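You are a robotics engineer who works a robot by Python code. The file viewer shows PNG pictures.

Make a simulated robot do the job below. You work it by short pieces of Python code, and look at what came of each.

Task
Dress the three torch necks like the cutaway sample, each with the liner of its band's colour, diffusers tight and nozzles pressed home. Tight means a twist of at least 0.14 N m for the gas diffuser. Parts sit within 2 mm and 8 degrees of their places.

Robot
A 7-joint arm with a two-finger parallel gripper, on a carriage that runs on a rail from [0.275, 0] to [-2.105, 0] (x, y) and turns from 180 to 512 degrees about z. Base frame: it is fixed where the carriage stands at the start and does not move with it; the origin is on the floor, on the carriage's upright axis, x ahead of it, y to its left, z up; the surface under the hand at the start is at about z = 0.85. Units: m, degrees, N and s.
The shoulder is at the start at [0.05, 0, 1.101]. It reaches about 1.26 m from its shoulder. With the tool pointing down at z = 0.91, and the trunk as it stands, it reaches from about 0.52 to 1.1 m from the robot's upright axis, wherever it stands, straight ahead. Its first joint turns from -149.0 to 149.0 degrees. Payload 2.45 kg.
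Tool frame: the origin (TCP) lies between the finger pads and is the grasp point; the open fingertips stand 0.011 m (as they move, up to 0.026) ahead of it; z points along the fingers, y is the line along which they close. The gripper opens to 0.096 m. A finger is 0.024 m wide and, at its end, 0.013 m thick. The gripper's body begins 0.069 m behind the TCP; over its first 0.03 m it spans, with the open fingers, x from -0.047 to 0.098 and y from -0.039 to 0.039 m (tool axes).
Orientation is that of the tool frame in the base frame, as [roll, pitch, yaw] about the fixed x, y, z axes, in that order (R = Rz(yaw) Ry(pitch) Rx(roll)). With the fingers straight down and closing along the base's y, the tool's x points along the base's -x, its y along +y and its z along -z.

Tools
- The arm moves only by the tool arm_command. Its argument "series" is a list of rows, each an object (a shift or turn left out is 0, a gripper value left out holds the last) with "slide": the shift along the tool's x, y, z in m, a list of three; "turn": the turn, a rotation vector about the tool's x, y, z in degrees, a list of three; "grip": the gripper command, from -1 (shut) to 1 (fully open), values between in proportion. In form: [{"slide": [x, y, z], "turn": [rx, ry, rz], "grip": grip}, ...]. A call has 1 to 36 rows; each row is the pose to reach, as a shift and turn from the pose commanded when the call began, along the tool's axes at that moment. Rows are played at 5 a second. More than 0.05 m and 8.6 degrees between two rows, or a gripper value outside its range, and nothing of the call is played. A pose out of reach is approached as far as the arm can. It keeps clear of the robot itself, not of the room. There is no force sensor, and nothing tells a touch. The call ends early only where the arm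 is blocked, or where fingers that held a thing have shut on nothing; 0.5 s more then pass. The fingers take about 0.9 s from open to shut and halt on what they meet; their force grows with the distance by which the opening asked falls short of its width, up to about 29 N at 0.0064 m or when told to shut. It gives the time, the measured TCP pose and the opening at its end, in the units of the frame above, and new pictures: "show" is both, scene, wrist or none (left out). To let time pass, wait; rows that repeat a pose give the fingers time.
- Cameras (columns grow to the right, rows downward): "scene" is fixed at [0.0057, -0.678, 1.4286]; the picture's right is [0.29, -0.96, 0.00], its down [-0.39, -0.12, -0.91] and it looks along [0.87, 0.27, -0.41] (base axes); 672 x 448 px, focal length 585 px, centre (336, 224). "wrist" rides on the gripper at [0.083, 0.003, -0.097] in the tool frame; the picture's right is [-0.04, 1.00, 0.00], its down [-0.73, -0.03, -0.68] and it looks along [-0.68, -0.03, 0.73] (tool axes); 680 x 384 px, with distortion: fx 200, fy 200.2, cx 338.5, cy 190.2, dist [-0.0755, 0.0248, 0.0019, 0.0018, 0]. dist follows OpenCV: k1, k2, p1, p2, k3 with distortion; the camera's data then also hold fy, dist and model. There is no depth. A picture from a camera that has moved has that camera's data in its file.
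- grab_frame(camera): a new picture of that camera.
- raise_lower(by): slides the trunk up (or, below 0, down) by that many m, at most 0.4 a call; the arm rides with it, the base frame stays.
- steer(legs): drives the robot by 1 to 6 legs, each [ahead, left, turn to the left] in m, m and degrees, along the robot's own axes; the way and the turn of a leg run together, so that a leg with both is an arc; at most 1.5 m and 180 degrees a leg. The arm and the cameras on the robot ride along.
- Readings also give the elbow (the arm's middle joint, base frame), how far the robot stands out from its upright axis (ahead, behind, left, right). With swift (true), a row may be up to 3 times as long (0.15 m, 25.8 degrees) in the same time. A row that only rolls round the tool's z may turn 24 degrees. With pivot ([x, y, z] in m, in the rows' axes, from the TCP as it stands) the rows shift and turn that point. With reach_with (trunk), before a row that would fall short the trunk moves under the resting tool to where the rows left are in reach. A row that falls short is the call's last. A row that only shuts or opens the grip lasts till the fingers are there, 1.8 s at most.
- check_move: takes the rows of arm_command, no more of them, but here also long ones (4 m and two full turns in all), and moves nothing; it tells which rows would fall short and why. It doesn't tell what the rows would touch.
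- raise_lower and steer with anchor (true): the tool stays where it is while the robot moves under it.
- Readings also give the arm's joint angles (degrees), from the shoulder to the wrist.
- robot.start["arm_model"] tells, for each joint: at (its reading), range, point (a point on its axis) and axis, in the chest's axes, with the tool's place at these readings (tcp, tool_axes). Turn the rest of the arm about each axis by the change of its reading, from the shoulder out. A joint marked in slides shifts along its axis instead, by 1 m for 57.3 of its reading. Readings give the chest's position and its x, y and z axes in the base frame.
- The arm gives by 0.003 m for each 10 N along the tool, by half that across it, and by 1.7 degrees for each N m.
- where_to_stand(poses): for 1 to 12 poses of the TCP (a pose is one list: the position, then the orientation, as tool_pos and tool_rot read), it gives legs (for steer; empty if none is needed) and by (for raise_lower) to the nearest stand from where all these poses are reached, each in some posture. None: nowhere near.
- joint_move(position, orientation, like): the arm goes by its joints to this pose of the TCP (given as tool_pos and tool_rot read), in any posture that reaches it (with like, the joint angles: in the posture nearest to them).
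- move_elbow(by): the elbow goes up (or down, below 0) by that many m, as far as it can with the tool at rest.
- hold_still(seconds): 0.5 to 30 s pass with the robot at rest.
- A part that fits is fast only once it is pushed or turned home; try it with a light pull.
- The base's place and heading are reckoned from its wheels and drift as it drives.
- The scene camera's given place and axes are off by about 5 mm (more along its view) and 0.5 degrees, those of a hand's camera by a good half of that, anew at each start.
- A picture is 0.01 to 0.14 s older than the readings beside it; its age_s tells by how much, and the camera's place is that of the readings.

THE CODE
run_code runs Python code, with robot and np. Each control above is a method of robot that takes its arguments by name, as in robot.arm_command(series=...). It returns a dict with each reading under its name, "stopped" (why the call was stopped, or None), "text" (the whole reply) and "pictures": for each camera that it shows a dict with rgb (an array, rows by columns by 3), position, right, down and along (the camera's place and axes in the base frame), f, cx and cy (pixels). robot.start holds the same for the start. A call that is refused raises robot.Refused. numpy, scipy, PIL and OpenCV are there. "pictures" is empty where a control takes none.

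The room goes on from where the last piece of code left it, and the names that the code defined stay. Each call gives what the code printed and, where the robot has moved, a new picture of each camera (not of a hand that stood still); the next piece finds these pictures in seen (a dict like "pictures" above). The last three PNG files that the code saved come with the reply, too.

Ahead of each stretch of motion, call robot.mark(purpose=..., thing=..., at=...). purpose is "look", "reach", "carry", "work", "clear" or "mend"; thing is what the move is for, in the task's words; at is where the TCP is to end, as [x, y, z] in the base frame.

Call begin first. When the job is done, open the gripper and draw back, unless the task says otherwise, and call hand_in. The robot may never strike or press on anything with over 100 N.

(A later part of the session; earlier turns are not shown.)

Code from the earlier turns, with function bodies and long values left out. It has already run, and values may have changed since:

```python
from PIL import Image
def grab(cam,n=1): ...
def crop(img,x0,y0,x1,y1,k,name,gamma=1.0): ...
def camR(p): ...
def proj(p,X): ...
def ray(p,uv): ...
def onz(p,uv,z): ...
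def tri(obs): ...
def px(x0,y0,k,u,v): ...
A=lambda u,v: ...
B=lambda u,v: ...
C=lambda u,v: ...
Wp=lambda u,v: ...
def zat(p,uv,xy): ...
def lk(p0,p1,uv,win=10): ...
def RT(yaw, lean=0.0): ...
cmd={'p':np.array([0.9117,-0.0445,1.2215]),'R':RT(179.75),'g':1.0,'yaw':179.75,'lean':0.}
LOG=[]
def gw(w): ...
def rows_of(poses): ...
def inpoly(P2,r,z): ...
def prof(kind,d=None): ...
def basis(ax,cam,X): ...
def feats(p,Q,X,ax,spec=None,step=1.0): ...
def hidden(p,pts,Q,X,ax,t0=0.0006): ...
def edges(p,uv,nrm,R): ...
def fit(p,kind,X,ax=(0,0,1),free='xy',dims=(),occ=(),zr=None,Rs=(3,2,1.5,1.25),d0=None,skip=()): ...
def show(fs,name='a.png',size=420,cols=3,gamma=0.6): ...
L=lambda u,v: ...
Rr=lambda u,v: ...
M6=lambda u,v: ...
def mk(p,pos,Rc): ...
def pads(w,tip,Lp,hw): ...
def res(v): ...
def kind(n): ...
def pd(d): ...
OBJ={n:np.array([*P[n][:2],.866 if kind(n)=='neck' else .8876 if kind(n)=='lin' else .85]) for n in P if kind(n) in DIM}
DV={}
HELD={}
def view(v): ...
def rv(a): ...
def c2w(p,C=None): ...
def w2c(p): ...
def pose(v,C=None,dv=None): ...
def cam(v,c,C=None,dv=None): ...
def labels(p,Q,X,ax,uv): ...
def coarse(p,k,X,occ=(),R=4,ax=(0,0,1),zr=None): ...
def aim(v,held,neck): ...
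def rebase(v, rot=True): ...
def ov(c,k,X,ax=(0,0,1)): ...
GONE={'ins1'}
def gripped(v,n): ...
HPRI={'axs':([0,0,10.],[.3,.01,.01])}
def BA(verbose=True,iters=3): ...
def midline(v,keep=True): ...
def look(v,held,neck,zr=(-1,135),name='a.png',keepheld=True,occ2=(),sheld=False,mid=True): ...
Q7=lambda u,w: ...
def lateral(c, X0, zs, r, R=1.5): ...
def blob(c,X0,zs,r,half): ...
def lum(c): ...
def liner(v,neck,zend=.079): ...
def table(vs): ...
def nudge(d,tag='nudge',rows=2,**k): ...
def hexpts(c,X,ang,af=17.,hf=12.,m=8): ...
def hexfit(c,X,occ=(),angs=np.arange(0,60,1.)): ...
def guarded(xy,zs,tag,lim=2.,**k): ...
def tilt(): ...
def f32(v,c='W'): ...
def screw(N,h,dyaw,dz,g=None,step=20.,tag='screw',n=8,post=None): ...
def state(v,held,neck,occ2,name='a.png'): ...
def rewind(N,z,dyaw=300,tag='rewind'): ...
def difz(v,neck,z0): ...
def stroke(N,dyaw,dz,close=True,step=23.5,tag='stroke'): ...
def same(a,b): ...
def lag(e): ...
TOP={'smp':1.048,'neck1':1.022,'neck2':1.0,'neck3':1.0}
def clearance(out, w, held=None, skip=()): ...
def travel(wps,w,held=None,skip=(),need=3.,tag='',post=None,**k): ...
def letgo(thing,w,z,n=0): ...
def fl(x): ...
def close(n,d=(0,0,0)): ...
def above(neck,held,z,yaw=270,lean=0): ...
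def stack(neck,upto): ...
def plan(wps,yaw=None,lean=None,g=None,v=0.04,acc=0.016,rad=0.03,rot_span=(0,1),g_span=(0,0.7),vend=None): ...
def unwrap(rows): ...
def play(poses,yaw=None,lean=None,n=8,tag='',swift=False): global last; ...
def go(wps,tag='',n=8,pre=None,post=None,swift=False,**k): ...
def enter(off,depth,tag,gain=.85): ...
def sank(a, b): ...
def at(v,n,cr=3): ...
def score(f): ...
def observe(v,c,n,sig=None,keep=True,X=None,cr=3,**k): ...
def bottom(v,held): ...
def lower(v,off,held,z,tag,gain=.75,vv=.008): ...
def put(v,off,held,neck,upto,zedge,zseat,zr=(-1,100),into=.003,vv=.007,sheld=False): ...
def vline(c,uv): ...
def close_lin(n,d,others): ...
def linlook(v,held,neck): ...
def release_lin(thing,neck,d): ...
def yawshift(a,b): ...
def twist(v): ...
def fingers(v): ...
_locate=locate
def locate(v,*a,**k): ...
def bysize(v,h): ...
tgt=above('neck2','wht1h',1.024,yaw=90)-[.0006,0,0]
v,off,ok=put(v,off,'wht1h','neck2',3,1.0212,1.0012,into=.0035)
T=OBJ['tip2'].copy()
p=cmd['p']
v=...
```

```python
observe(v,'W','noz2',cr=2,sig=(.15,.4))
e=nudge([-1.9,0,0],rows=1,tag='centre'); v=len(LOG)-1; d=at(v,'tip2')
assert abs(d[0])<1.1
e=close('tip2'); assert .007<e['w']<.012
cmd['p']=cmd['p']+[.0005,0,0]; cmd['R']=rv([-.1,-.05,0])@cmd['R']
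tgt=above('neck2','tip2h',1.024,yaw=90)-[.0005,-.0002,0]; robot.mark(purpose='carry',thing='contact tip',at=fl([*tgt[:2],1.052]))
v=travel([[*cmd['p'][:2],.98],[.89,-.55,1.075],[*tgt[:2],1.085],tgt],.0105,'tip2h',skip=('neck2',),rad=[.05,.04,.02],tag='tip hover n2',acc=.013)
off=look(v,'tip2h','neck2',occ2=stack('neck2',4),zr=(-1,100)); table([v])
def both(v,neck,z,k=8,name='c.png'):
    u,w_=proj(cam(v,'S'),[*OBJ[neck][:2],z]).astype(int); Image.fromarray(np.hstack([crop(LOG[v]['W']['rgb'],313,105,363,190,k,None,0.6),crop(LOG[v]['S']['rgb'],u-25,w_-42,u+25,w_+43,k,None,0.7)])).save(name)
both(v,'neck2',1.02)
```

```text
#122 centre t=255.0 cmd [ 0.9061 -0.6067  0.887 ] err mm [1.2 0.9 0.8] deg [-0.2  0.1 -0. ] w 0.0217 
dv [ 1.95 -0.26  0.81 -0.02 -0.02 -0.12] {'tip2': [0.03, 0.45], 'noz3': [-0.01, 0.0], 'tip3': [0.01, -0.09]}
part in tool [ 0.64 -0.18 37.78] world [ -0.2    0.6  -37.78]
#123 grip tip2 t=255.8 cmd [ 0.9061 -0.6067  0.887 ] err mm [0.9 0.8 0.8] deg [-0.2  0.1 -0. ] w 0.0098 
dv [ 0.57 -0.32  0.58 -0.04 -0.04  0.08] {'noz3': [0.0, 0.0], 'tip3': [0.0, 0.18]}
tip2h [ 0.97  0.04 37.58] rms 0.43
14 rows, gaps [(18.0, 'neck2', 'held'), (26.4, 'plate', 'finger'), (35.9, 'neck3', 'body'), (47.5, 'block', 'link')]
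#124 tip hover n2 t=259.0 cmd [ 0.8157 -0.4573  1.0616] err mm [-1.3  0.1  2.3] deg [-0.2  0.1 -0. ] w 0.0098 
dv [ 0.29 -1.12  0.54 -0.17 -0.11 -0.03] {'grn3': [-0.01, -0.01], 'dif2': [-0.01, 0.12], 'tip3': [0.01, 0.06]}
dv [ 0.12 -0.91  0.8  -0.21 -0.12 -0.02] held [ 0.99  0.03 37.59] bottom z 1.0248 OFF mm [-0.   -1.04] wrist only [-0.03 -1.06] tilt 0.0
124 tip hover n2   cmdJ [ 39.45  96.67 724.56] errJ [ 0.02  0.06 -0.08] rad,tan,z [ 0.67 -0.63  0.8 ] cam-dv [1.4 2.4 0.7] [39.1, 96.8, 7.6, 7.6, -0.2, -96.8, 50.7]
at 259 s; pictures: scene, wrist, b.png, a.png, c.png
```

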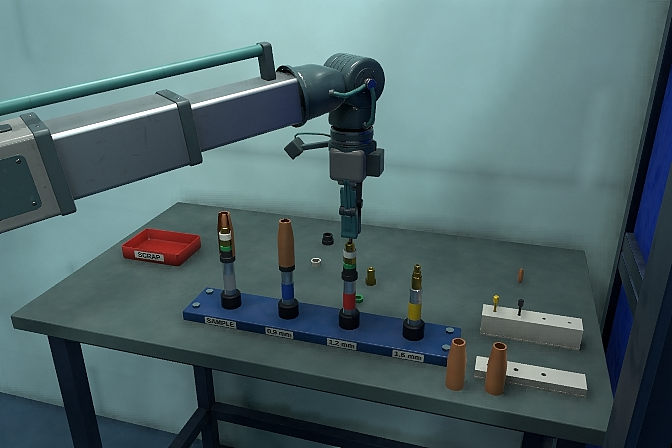

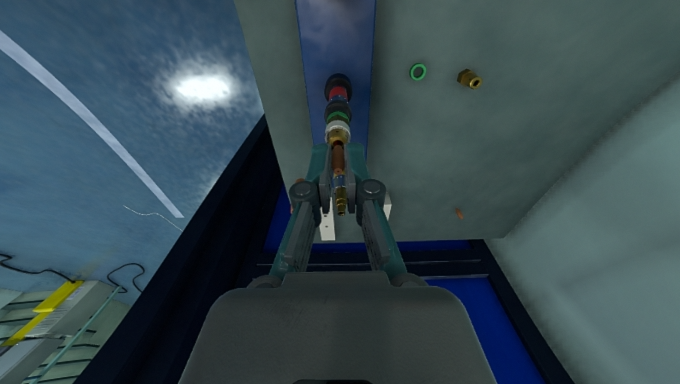

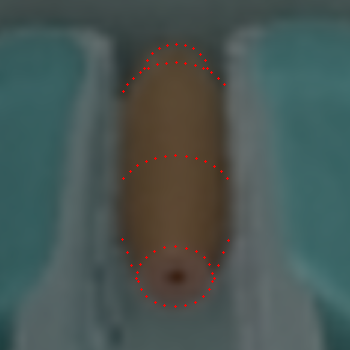

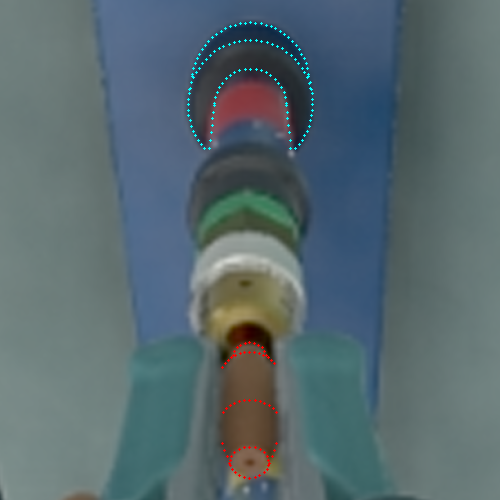

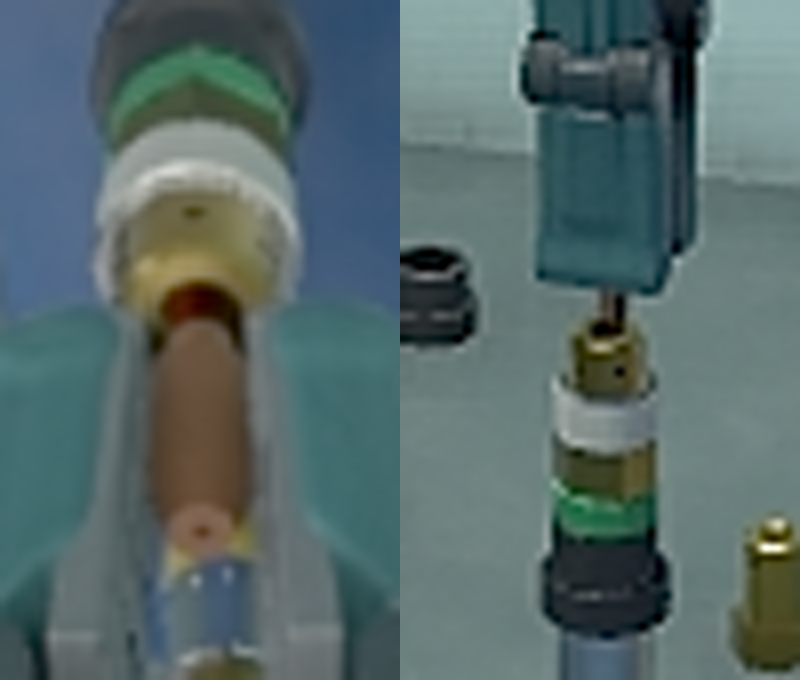

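```python
v,off,ok=put(v,off,'tip2h','neck2',4,1.0212,1.0142,into=.003,vv=.003); print(ok); both(v,'neck2',1.02,name='a.png')
```

```text
#125 enter t=260.2 cmd [ 0.8157 -0.4564  1.055 ] err mm [-0.9  1.8  0.6] deg [-0.2  0.1 -0. ] w 0.0098 
  load 0.0
  sank 6.8 of 6.6
dv [-0.03 -0.88  0.37 -0.11 -0.04 -0.04] {'grn3': [-0.01, -0.03], 'dif2': [-0.01, 0.14], 'tip3': [0.01, -0.05]}
dv [-0.16 -0.81  0.58 -0.12 -0.05 -0.03] held [ 0.98  0.03 37.59] bottom z 1.0180 OFF mm [-0.34 -0.03] wrist only [-0.55 -0.16] tilt 0.0
#126 seat t=261.0 cmd [ 0.8159 -0.4564  1.0497] err mm [-2.   1.7  4.9] deg [-0.2  0.1 -0. ] w 0.0098 
dv [-0.01 -0.91  0.89 -0.19 -0.13 -0.  ] {'grn3': [-0.03, -0.06], 'dif2': [0.02, 0.22], 'tip3': [0.0, 0.3]}
dv [-0.5  -0.87  1.37 -0.16 -0.17  0.01] held [ 0.97  0.03 37.59] bottom z 1.0135 OFF mm [-0.45 -0.13] wrist only [-0.49 -0.22] tilt 1.4
True
at 261 s; pictures: scene, wrist, a.png
```

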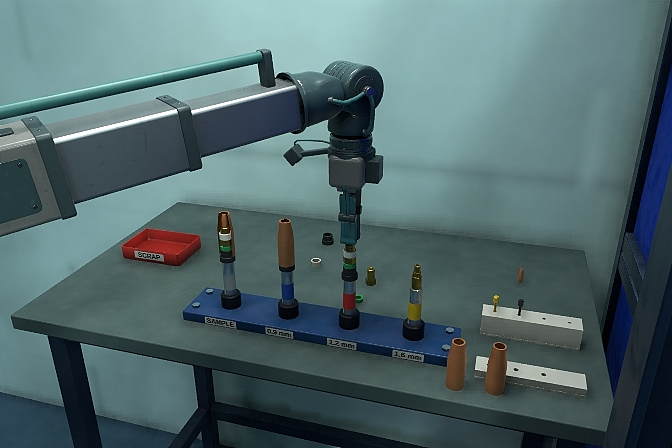

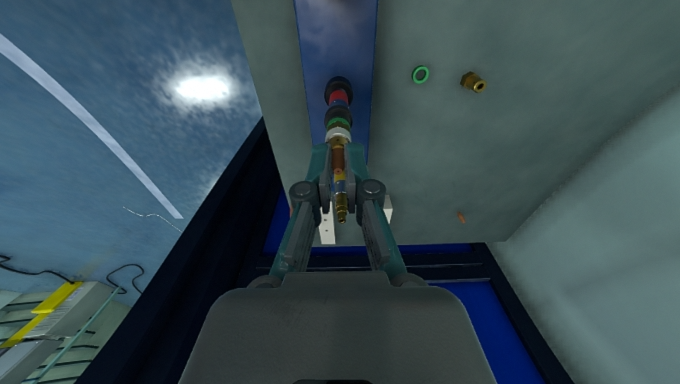

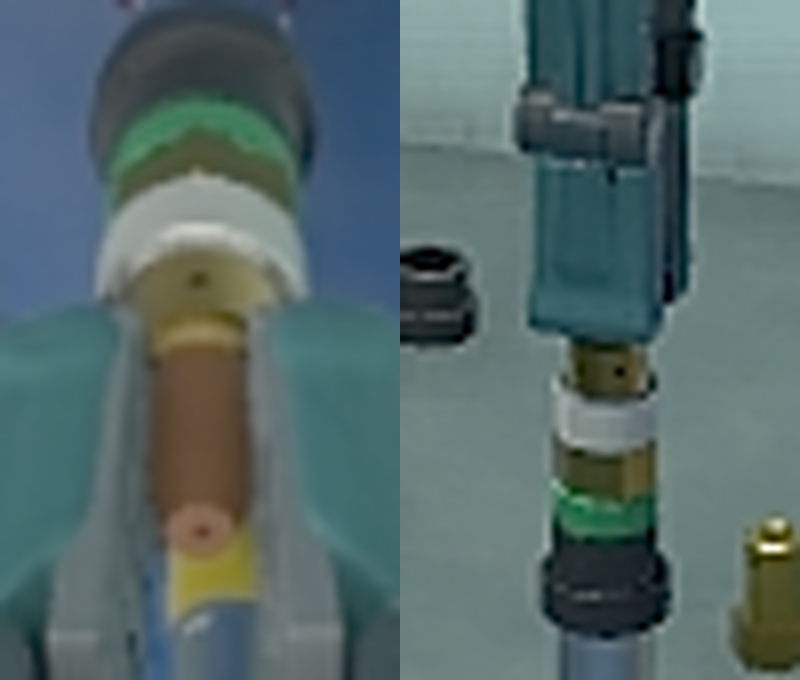

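```python
letgo('contact tip',.026,1.1); TOP['neck2']=1.045
T=OBJ['noz2'].copy(); print(T); robot.mark(purpose='reach',thing='nozzle',at=fl([*T[:2],.9])); p=cmd['p']
v=travel([[*p[:2],1.102],[.75,-.53,1.07],[*T[:2],1.0],[*T[:2],.8995]],.043,skip=('neck2','noz2'),rad=[.022,.05,.035],g=gw(.043),tag='pre noz2',need=1)
d=at(v,'noz2')
```

```text
#127 let go t=261.8 cmd [ 0.8159 -0.4564  1.0497] err mm [-0.6  0.7  1.6] deg [-0.2  0.   0. ] w 0.0259 
[ 0.7335 -0.6443  0.85  ]
15 rows, gaps [(3.4, 'plate', 'finger'), (17.1, 'neck2', 'finger'), (26.9, 'neck3', 'finger'), (30.4, 'noz3', 'link')]
#128 pre noz2 t=265.3 cmd [ 0.7335 -0.6443  0.8995] err mm [-1.4  0.4  1.2] deg [-0.2  0.   0. ] w 0.0428 
dv [-0.07 -0.86  0.71 -0.   -0.   -0.  ] {'noz2': [-0.0, 0.03]}
part in tool [ 1.07  0.24 50.45] world [  0.2    1.02 -50.45]
at 265 s; pictures: scene, wrist, a.png
```

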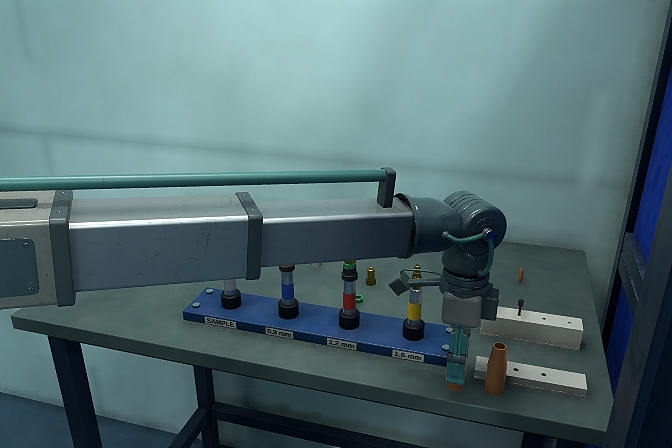

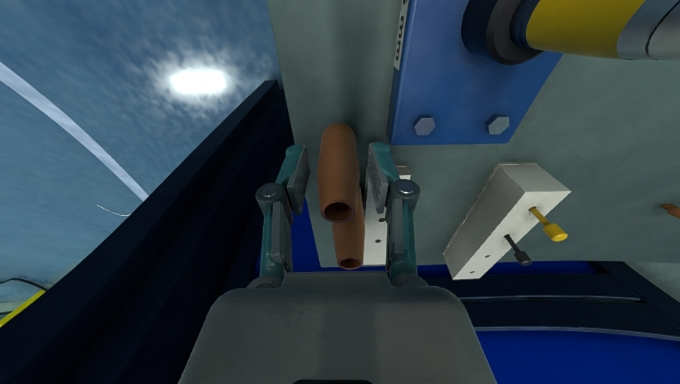

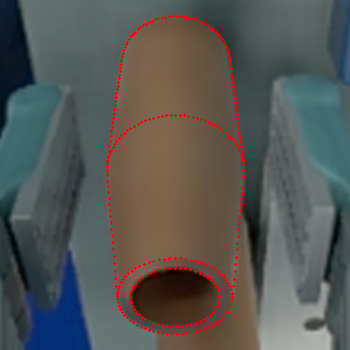

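```python
e=close_lin('noz2',(0,.8,-.7),['linY','linK']); assert .025<e['w']<.03
tgt=above('neck2','noz2h',1.051,yaw=90)+[-.0003,.0008,0]; robot.mark(purpose='carry',thing='nozzle',at=fl([*tgt[:2],1.018]))
v=travel([[*cmd['p'][:2],1.0],[.755,-.53,1.115],[*tgt[:2],1.122],tgt],.028,'noz2h',skip=('neck2',),rad=[.05,.04,.018],tag='noz over n2',acc=.014)
off=look(v,'noz2h','neck2',occ2=stack('neck2',5),zr=(-1,100),sheld=True); table([v])
N=OBJ['neck2']; Sc=cam(v,'S')
f=fit(cam(v,'W'),'wht',[*N[:2],1.001],occ=[('dif',[*N[:2],.989])],Rs=(1.25,1)); print('white ring off',(f['X']-N)[:2]*1e3)
u,w_=proj(Sc,[*N[:2],1.02]).astype(int)
Image.fromarray(np.hstack([crop(LOG[v]['W']['rgb'],308,85,368,200,7,None,0.6),crop(LOG[v]['S']['rgb'],u-30,w_-65,u+30,w_+50,7,None,0.7)])).save('c.png')
```

```text
#129 grip noz2 t=266.3 cmd [ 0.7335 -0.6435  0.8988] err mm [-2.1  0.5  2.4] deg [-0.2  0.1 -0. ] w 0.0269 
dv [-0.18 -0.55  0.62 -0.08 -0.07 -0.04] {}
noz2h [ 0.23 -0.03 49.72] rms 0.26
14 rows, gaps [(10.2, 'plate', 'finger'), (22.3, 'neck2', 'held'), (29.3, 'noz3', 'link'), (41.0, 'neck3', 'finger')]
#130 noz over n2 t=269.5 cmd [ 0.8159 -0.4559  1.1007] err mm [0.7 1.1 2.7] deg [0.  0.1 0. ] w 0.0269 
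dv [ 0.49 -0.24  0.44 -0.04 -0.13  0.  ] {'grn3': [-0.01, -0.01], 'dif2': [0.02, 0.14]}
dv [ 0.94 -0.77  1.5   0.09  0.    0.02] held [-0.37  0.04 50.19] bottom z 1.0520 OFF mm [ 1.07 -0.64] wrist only [ 1.   -0.18] tilt 0.0
130 noz over n2    cmdJ [ 39.35  99.73 729.46] errJ [0.02 0.1  1.66] rad,tan,z [ 1.21 -0.    1.5 ] cam-dv [1.6 0.7 0.4] [39.0, 99.9, 7.7, 7.7, -0.1, -100.0, 50.8]
white ring off [-0.5326  0.2344]
at 270 s; pictures: scene, wrist, b.png, a.png, c.png
```

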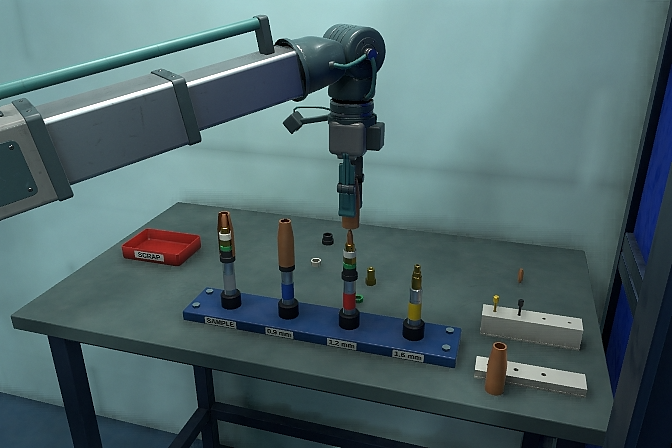

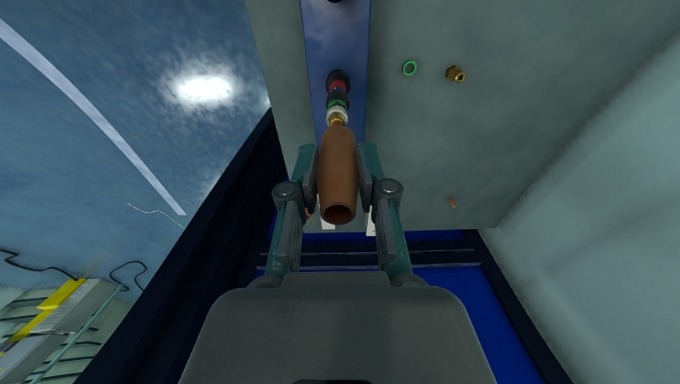

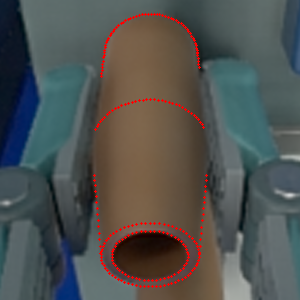

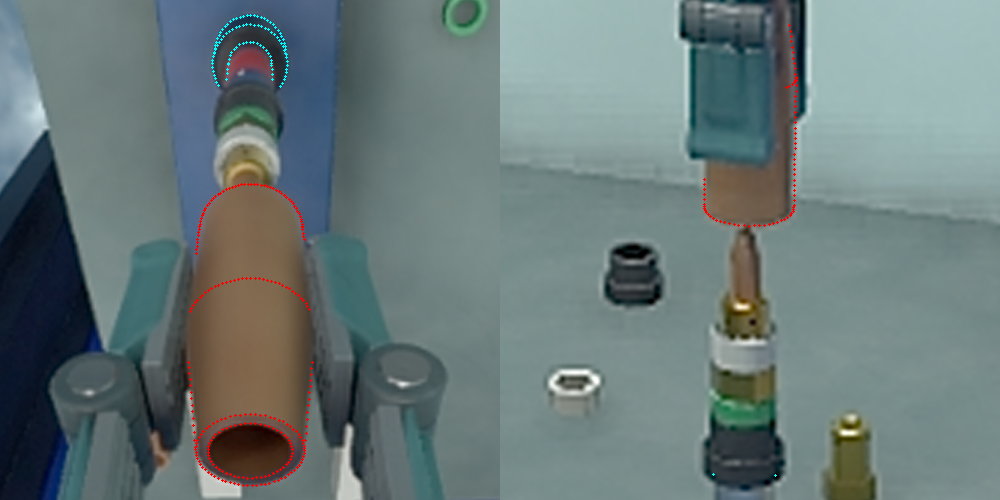

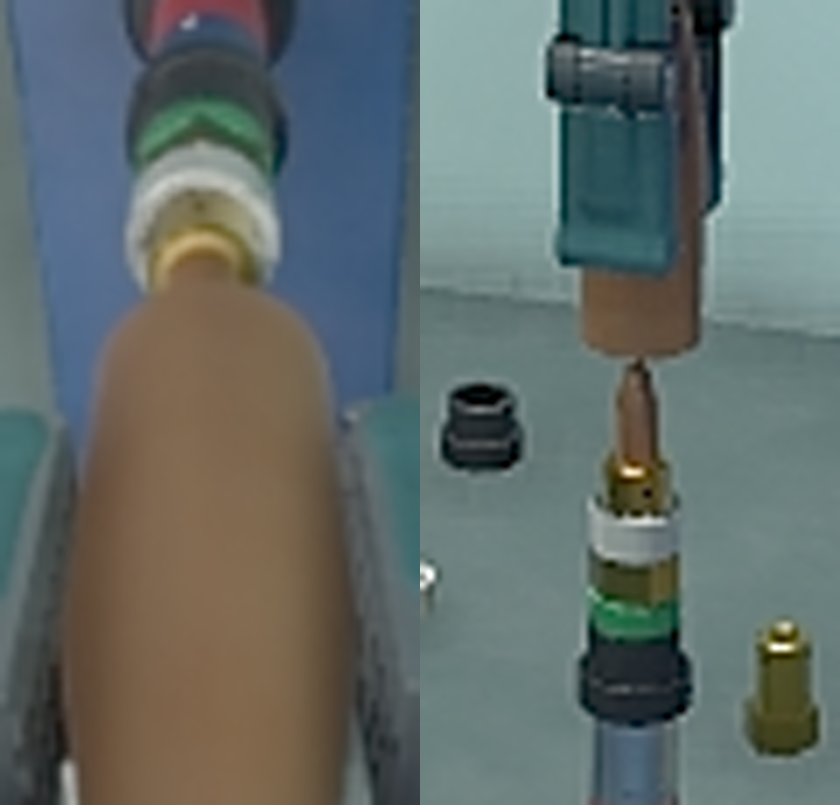

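```python
def noz_down(v,off,held,neck,ring):
    hz=HELD[held][2]; st=stack(neck,5)
    v=lower(v,off-ring,held,1.0137,'noz near',gain=.7,vv=.014); off=look(v,held,neck,occ2=st,zr=(-1,100),sheld=True)
    v,off,ok=put(v,off-ring,held,neck,5,1.011,None,into=.004)
    if not ok: return v,off,ok
    v=lower(v,off,held,.9835,'noz down',gain=.5,vv=.006); off=look(v,held,neck,occ2=st,zr=(-1,100),keepheld=False)
    if tilt()>2.5 or bottom(v,held)>.9855: return v,off,False
    robot.mark(purpose='work',thing='nozzle',at=fl([*cmd['p'][:2],.969+hz]))
    return put(v,off,held,neck,5,.9805,None,into=.0045)
v,off,ok=noz_down(v,off,'noz2h','neck2',np.array([-.0003,0])); print(ok)
```

```text
#131 noz near t=271.4 cmd [ 0.815  -0.4554  1.0631] err mm [0.1 1.5 2.4] deg [0.  0.2 0. ] w 0.0269 
dv [ 0.35  0.48 -0.01  0.08 -0.07 -0.05] {'grn3': [0.03, -0.03], 'dif2': [-0.05, 0.04], 'tip3': [-0.0, 0.04]}
dv [ 0.44  0.6   0.29  0.05 -0.02 -0.04] held [-0.44  0.04 50.25] bottom z 1.0132 OFF mm [-0.4   1.05] wrist only [-0.4   0.97] tilt -1.4
#132 enter t=272.6 cmd [ 0.8151 -0.4563  1.057 ] err mm [0.4 1.3 0.3] deg [0.  0.2 0. ] w 0.0269 
  load -1.4
  sank 6.9 of 6.2
dv [ 0.09 -0.45 -0.07 -0.    0.02 -0.  ] {'grn3': [-0.0, -0.0], 'dif2': [-0.01, 0.05], 'tip3': [0.01, -0.29]}
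dv [ 0.03 -0.39  0.01 -0.01  0.01  0.  ] held [-0.45  0.04 50.25] bottom z 1.0067 OFF mm [-0.76 -0.91] wrist only [-0.74 -0.84] tilt -1.4
#133 noz down t=274.1 cmd [ 0.8155 -0.4559  1.0337] err mm [-0.6  2.1  1.2] deg [0.  0.1 0. ] w 0.0269 
dv [ 0.59  0.12 -0.03  0.06 -0.07 -0.03] {'grn3': [0.03, -0.02], 'dif2': [-0.06, 0.05], 'tip3': [0.01, -0.12]}
dv [ 0.51 -0.43  0.03  0.23 -0.08 -0.02] held [-0.45  0.04 50.26] bottom z 0.9835 OFF mm [ 0.17 -0.3 ] wrist only [ 0.06 -0.25] tilt -0.8
#134 enter t=275.0 cmd [ 0.8153 -0.4556  1.0262] err mm [-1.4  0.4  2.9] deg [0.  0.2 0. ] w 0.0269 
  load -1.4
  sank 7.6 of 7.5
dv [ 0.01 -0.16  0.38  0.   -0.02 -0.04] {'grn3': [-0.03, 0.02], 'dif2': [0.07, 0.07], 'tip3': [-0.02, -0.19]}
dv [-0.01  0.23  0.42 -0.12 -0.02 -0.04] held [-0.45  0.04 50.25] bottom z 0.9764 OFF mm [-0.55  0.3 ] wrist only [-0.58  0.46] tilt -1.4
True
at 275 s; pictures: scene, wrist, a.png
```

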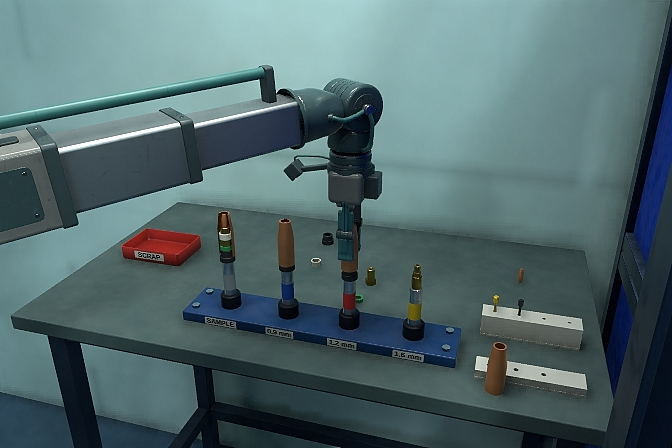

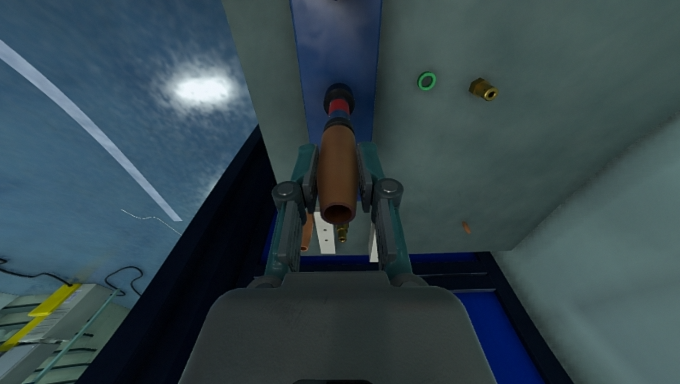

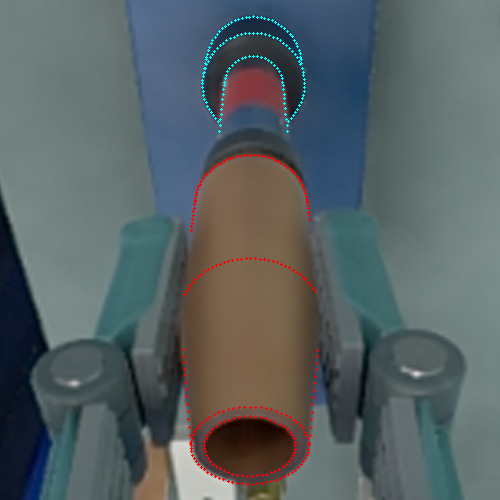

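```python
def noz_home(v,off,held,neck):
    dz=(.9616-bottom(v,held))*1e3; p0=cmd['p'].copy(); R=RT(cmd['yaw']); d=np.r_[-.5*off,0]
    play([(p0+d+[0,0,dz*f/1e3],R,None) for f in(.15,.35,.55,.72,.87,1)],tag='noz home'); v1=len(LOG)-1; print('  sank',sank(v,v1),'from %.4f'%bottom(v,held),'load',tilt())
    nudge([0,0,11],rows=4,tag='light pull'); v2=len(LOG)-1; print('  sank',sank(v1,v2),'load',tilt())
    u,w_=proj(cam(v,'S'),[*OBJ[neck][:2],.97]).astype(int)
    Image.fromarray(np.hstack([crop(LOG[i]['S']['rgb'],u-22,w_-30,u+22,w_+25,10,None,0.7) for i in(v,v1,v2)])).save('a.png'); return v2
v=noz_home(v,off,'noz2h','neck2')
```

```text
#135 noz home t=276.3 cmd [ 0.8156 -0.4558  1.0114] err mm [-0.5  1.7  8.6] deg [-0.2 -0.   0.1] w 0.0269 
  sank [7.9 8.  7.9] from 0.9764 load 9.2
#136 light pull t=277.3 cmd [ 0.8156 -0.4558  1.0224] err mm [-0.5  1.7 -2.5] deg [-0.2 -0.   0.1] w 0.0269 
  sank [0.  0.2 0.4] load -3.6
at 277 s; pictures: scene, wrist, a.png
```

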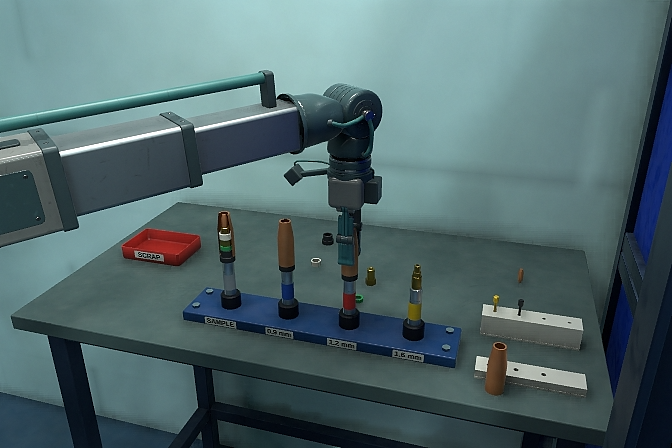

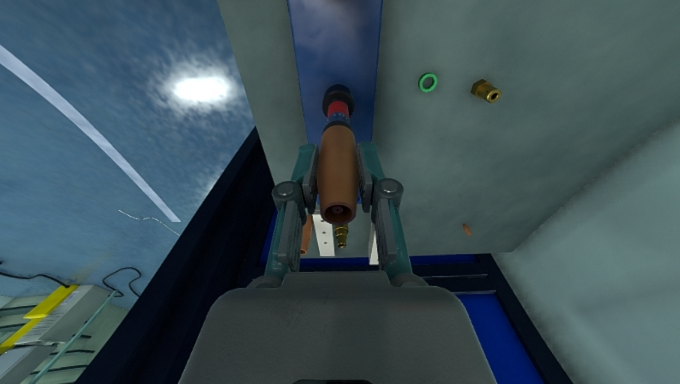

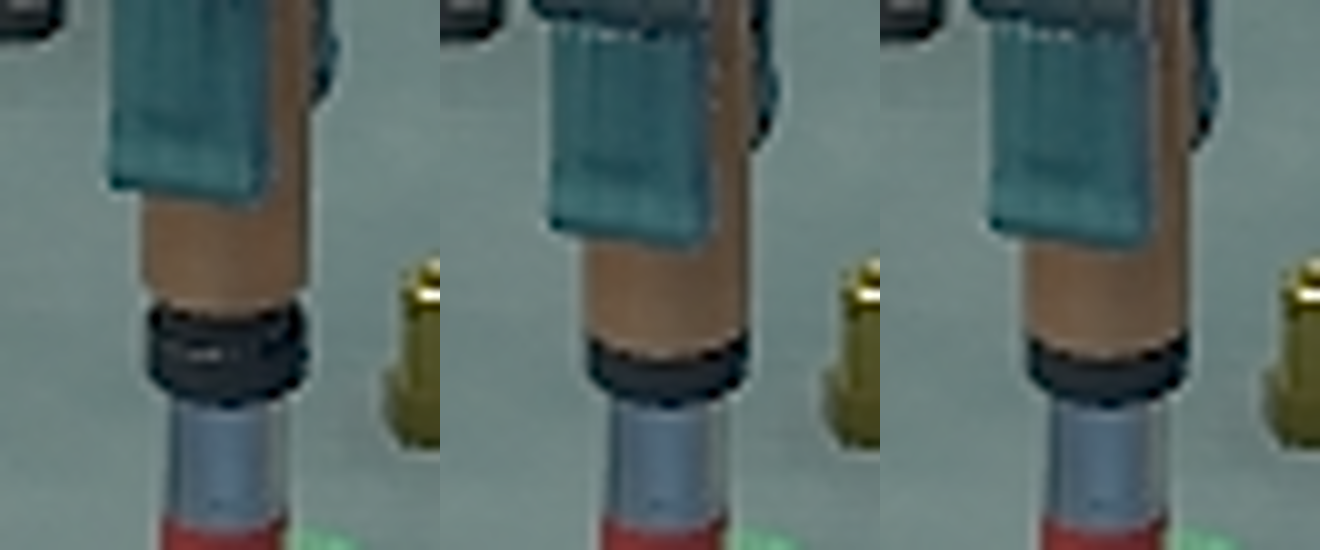

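```python
letgo('nozzle',.043,1.1); TOP['neck2']=1.048
T=OBJ['ins3'].copy(); robot.mark(purpose='reach',thing='insulator',at=fl([*T[:2],.8885])); p=cmd['p']
v=travel([[*p[:2],1.106],[.90,-.42,1.09],[*T[:2],.96],[*T[:2],.8885]],.043,skip=('neck2','ins3'),rad=[.028,.04,.05],tag='pre ins3',need=8)
d=at(v,'ins3')
c=cam(v,'S'); N=OBJ['neck2']; f=fit(c,'noz',[*N[:2],.9685],free='yz',Rs=(1.5,1,1)); print('nozzle 2',f['X']-[*N[:2],0]); show([f],'b.png')
```

```text
#137 let go t=278.1 cmd [ 0.8156 -0.4558  1.0224] err mm [0.5 0.9 0.7] deg [-0.2  0.1  0.1] w 0.0424 
18 rows, gaps [(15.7, 'neck2', 'finger'), (41.2, 'ins3', 'finger'), (54.4, 'neck1', 'camera'), (62.8, 'wht2', 'finger')]
#138 pre ins3 t=282.1 cmd [ 1.1472 -0.3129  0.8885] err mm [0.2 0.8 1.5] deg [-0.2  0.1  0.1] w 0.0424 
dv [-0.37  0.75  1.14  0.01 -0.    0.17] {'ins3': [0.03, -0.08], 'wht2': [-0.01, 0.15], 'dif2': [-0.18, 0.3], 'grn3': [0.06, -0.16]}
part in tool [-0.73  0.44 39.34] world [  0.41  -0.76 -39.34]
nozzle 2 [0.     0.0004 0.9691]
at 282 s; pictures: scene, wrist, a.png, b.png
```

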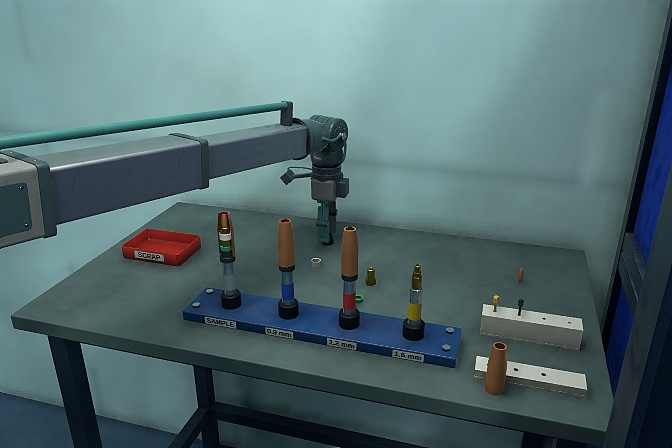

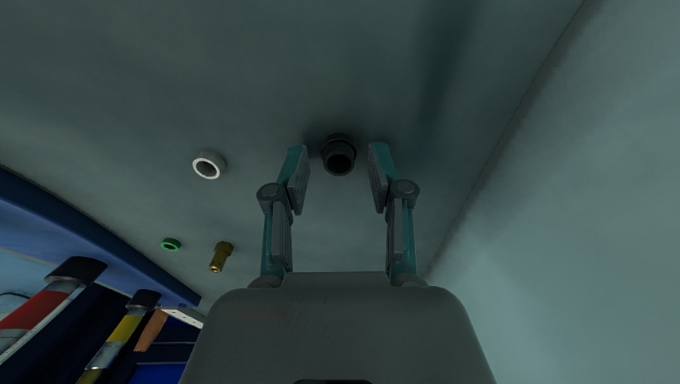

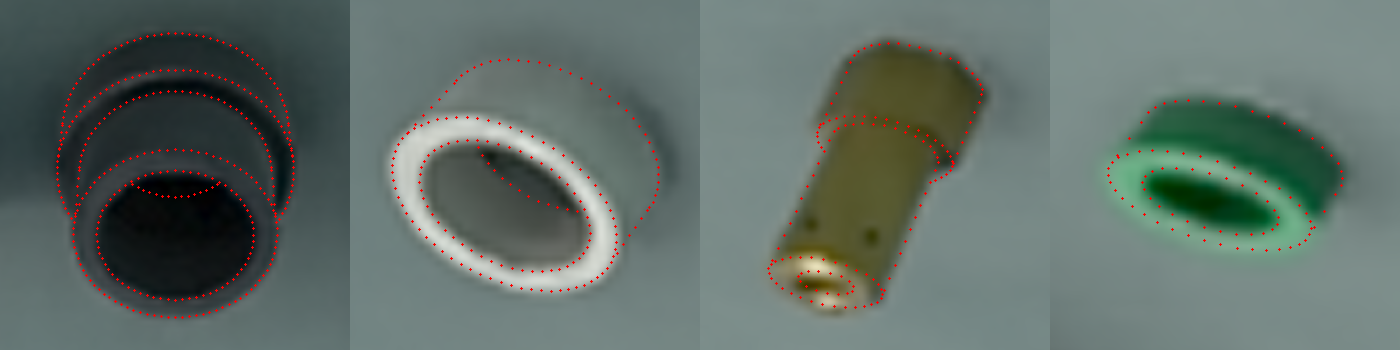

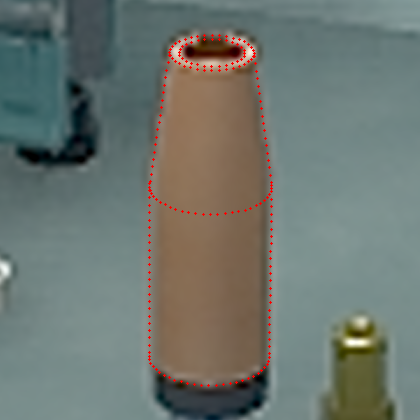

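```python
e=close('ins3',(0.3,-0.6,-1.2)); v=len(LOG)-1
print(HELD['ins3h'], e.keys())
```

```text
#139 grip ins3 t=283.4 cmd [ 1.1475 -0.3135  0.8873] err mm [-1.8  1.3  1.2] deg [-0.2  0.1  0.1] w 0.022 
dv [-0.47  0.01  0.35  0.03 -0.08  0.18] {'wht2': [-0.01, 0.03], 'dif2': [0.01, 0.17], 'grn3': [0.01, -0.1]}
ins3h [ 0.47 -0.01 37.38] rms 0.28
[ 0.0005 -0.      0.0374] dict_keys(['tag', 'cp', 'cR', 'mp', 'mR', 'w', 'r', 'W', 'S', 'sig'])
at 283 s; pictures: scene, wrist, b.png
```

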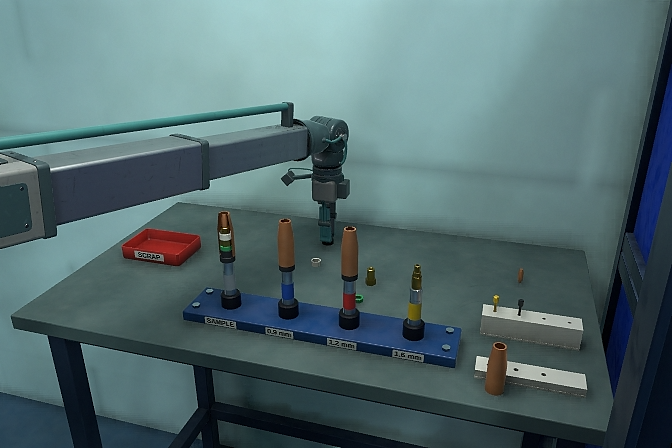

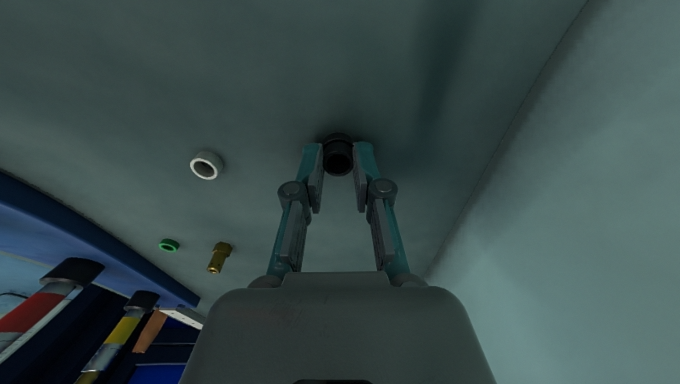

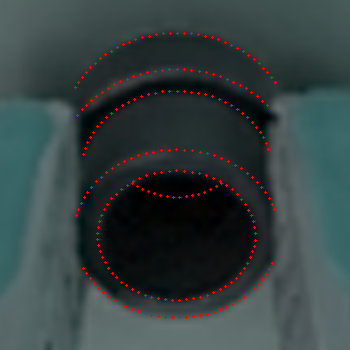

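```python
h='ins3h'; P=above('neck3',h,1.003,yaw=90); print(P)
wps=[[*cmd['p'][:2],.95],[.90,-.55,1.062],[*P[:2],1.062],P]
out,_,_=plan(wps,rad=[.03,.05,.012]); print(len(out),clearance(out,.022,h,('neck3',)))
```

```text
[ 0.8156 -0.5669  1.0404]
18 [(21.2, 'neck3', 'held'), (70.4, 'neck2', 'camera'), (73.6, 'wht2', 'finger'), (84.1, 'dif2', 'held')]
at 283 s; pictures: none, as the robot has not moved
```

```python
robot.mark(purpose='carry',thing='insulator',at=fl([*P[:2],.960+HELD[h][2]]))
v=travel(wps,.022,held=h,skip=('neck3',),rad=[.03,.05,.012],tag='ins3 to neck3')
off=look(v,h,'neck3',sheld=True)
```

```text
18 rows, gaps [(21.2, 'neck3', 'held'), (70.4, 'neck2', 'camera'), (73.6, 'wht2', 'finger'), (84.1, 'dif2', 'held')]
#140 ins3 to neck3 t=287.4 cmd [ 0.8156 -0.5669  1.0404] err mm [-1.8  1.2  1. ] deg [-0.2  0.1  0.1] w 0.022 
dv [ 0.12 -0.15  0.25 -0.05 -0.06 -0.01] {'tip3': [-0.0, 0.2]}
dv [-0.26 -0.38  0.23  0.   -0.02  0.06] held [ 1.   -0.02 36.71] bottom z 1.0040 OFF mm [-0.55 -0.13] wrist only [-0.59 -0.26] tilt 0.0
at 287 s; pictures: scene, wrist, a.png
```

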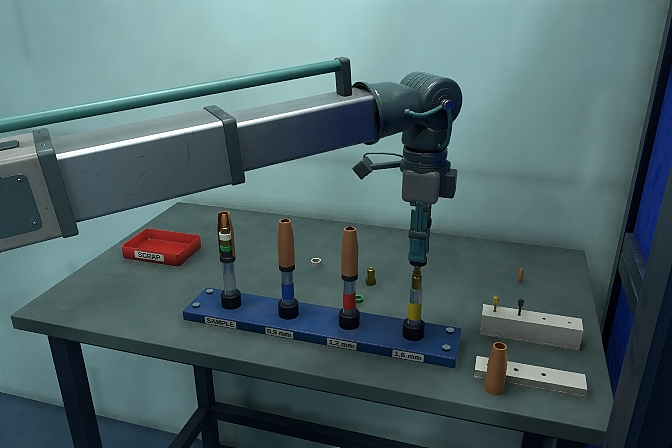

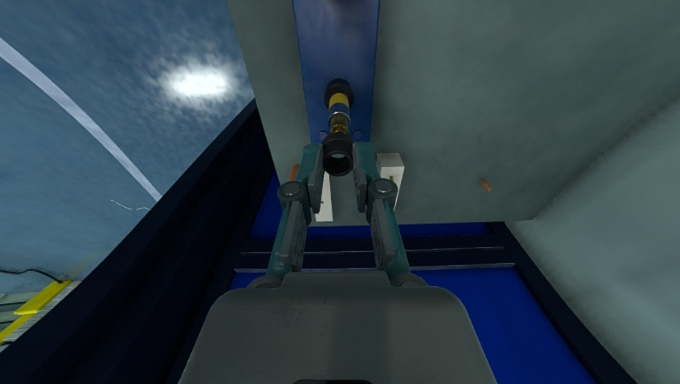

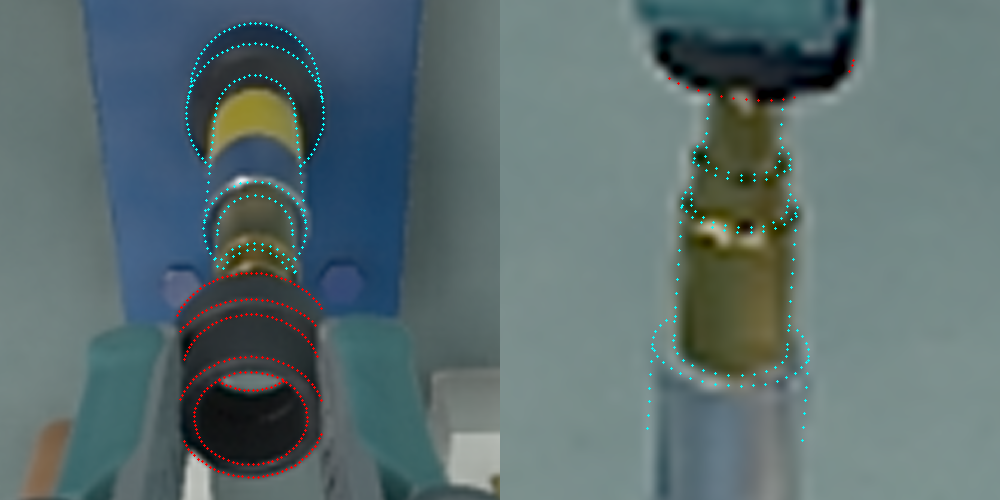

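```python
v=lower(v,off,h,.9838,'ins3 lower'); off=look(v,h,'neck3',zr=(-1,112)); print(OBJ['neck3'])
```

```text
#141 ins3 lower t=289.0 cmd [ 0.816  -0.5668  1.0203] err mm [-0.2  0.5  1.4] deg [-0.2 -0.   0.1] w 0.022 
dv [ 0.27  0.02  0.26 -0.03 -0.08  0.03] {'tip3': [0.0, 0.2]}
dv [ 0.26 -0.33  0.07  0.02 -0.07  0.06] held [ 0.99 -0.03 36.71] bottom z 0.9838 OFF mm [0.32 0.02] wrist only [0.31 0.11] tilt 0.0
[ 0.816  -0.5662  0.8696]
at 289 s; pictures: scene, wrist, a.png
```

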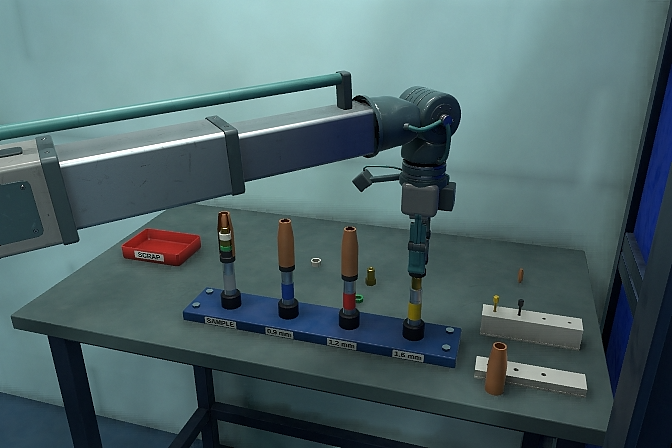

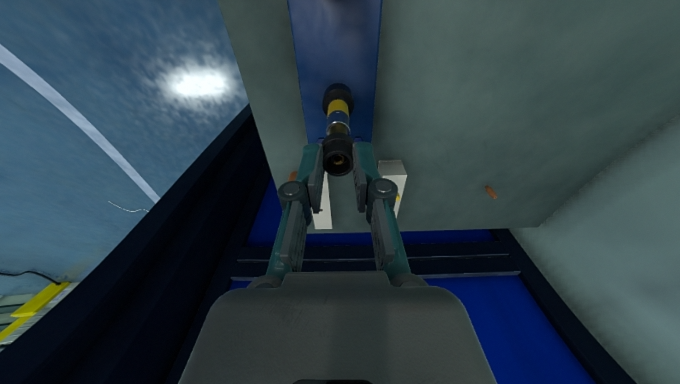

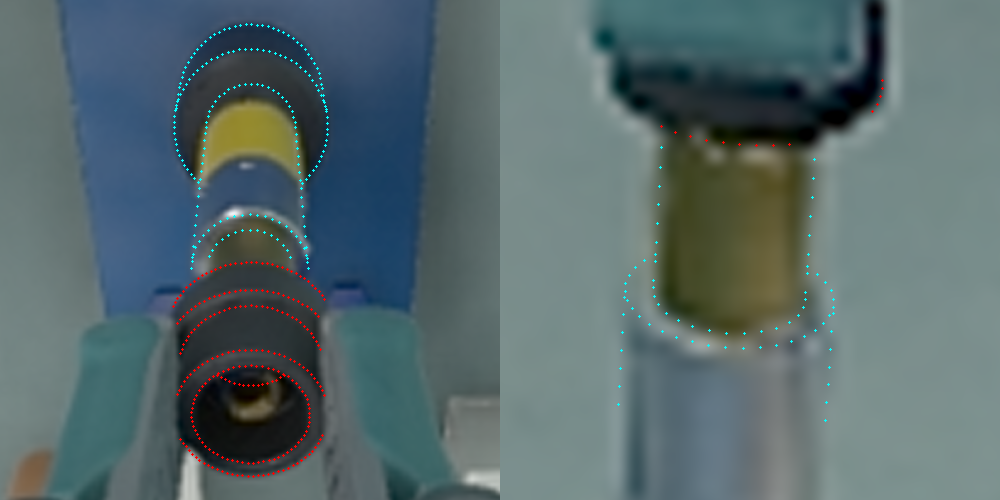

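```python
v,off,ok=put(v,off,h,'neck3',0,.9812,.960,zr=(-1,112)); print(ok)
```

```text
#142 enter t=289.9 cmd [ 0.8157 -0.5668  1.0147] err mm [-1.8  0.6  1.4] deg [-0.1  0.1  0.1] w 0.022 
  load -1.4
  sank 6.4 of 5.6
dv [ 0.15  0.01  0.15 -0.02 -0.04  0.02] {'tip3': [0.0, 0.11]}
dv [-0.02 -0.24  0.04  0.02 -0.05  0.06] held [ 0.99 -0.03 36.72] bottom z 0.9782 OFF mm [-0.35  0.08] wrist only [-0.38  0.1 ] tilt -1.4
#143 seat t=291.3 cmd [ 0.8159 -0.5669  0.9951] err mm [-0.8  1.5  1.8] deg [-0.2  0.1  0.1] w 0.022 
dv [ 0.39 -0.08  0.55 -0.07 -0.14  0.03] {'tip3': [0.0, 0.39]}
dv [ 0.25 -0.02  0.7  -0.08 -0.13  0.05] held [ 0.99 -0.03 36.72] bottom z 0.9592 OFF mm [0.11 0.15] wrist only [0.15 0.12] tilt 4.2
True
at 291 s; pictures: scene, wrist, a.png
```

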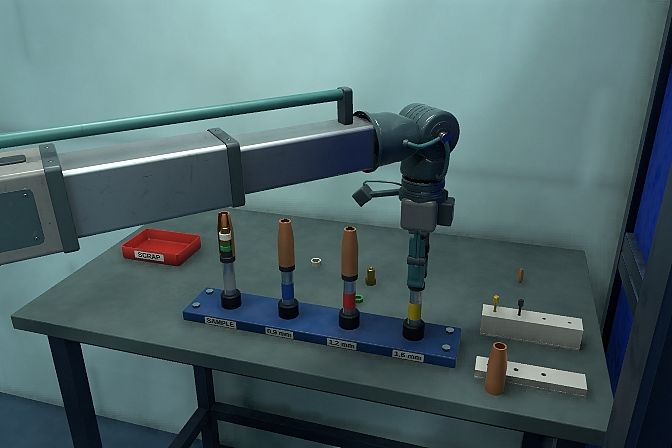

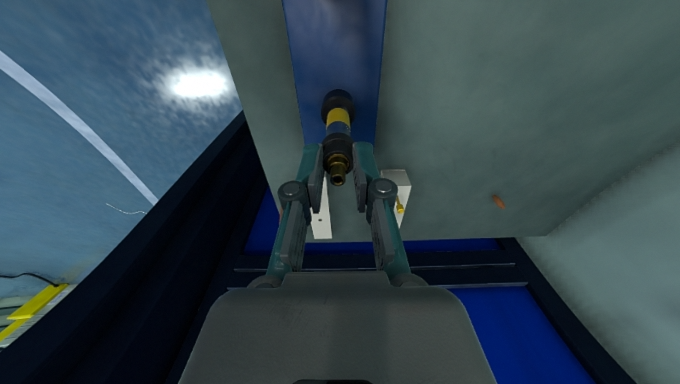

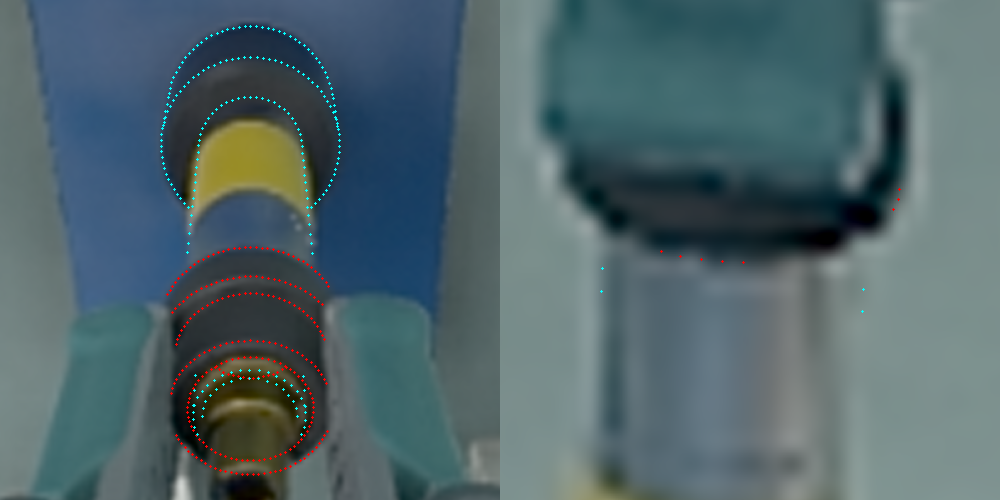

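```python
idx=[i for i,e in enumerate(LOG) if e['tag'].startswith('grip dif1')]; print(idx)
Image.fromarray(np.clip(LOG[idx[0]]['S']['rgb'],0,255).astype(np.uint8)).resize((1344,896),Image.LANCZOS).save('a.png')
print(LOG[-1]['r'])
```

```text
[96]
{'stopped': None, 'text': "time: 291.3\ntool_pos: [0.8151, -0.5654, 0.9969]\ntool_rot: [-179.9, 0.2, 90.1]\ngripper_width: 0.022\njoint angles: [45.2, 91.5, 9.5, 9.5, 0.0, -91.4, 44.4]\nelbow: [0.7454, -0.4952, 1.2093]\njoints allow a turn about the tool's z of: [120.0, -210.0]\ntrunk travel left (down, up): [-0.7, 0.01]\nrobot x, y, heading: [0.2111, -0.0006, -0.1]\nstands out: [0.66, 2.525, 0.284, 0.615]\nchest position: [0.2088, 0.0002, 1.1945]\nchest axes: [[1.0, -0.0043, 0.0003], [0.0043, 1.0, -0.0003], [-0.0003, 0.0003, 1.0]]", 'time': 291.3, 'tool_pos': [0.8151, -0.5654, 0.9969], 'tool_rot': [-179.9, 0.2, 90.1], 'gripper_width': 0.022, 'joint angles': [45.2, 91.5, 9.5, 9.5, 0.0, -91.4, 44.4], 'elbow': [0.7454, -0.4952, 1.2093], "joints allow a turn about the tool's z of": [120.0, -210.0], 'trunk travel left (down, up)': [-0.7, 0.01], 'robot x, y, heading': [0.2111, -0.0006, -0.1], 'stands out': [0.66, 2.525, 0.284, 0.615], 'chest position': [0.2088, 0.0002, 1.1945], 'chest axes': [[1.0, -0.0043, 0.0003], [0.0043, 1.0, -0.0003], [-0.0003, 0.0003, 1.0]]}
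at 291 s; pictures: a.png
```

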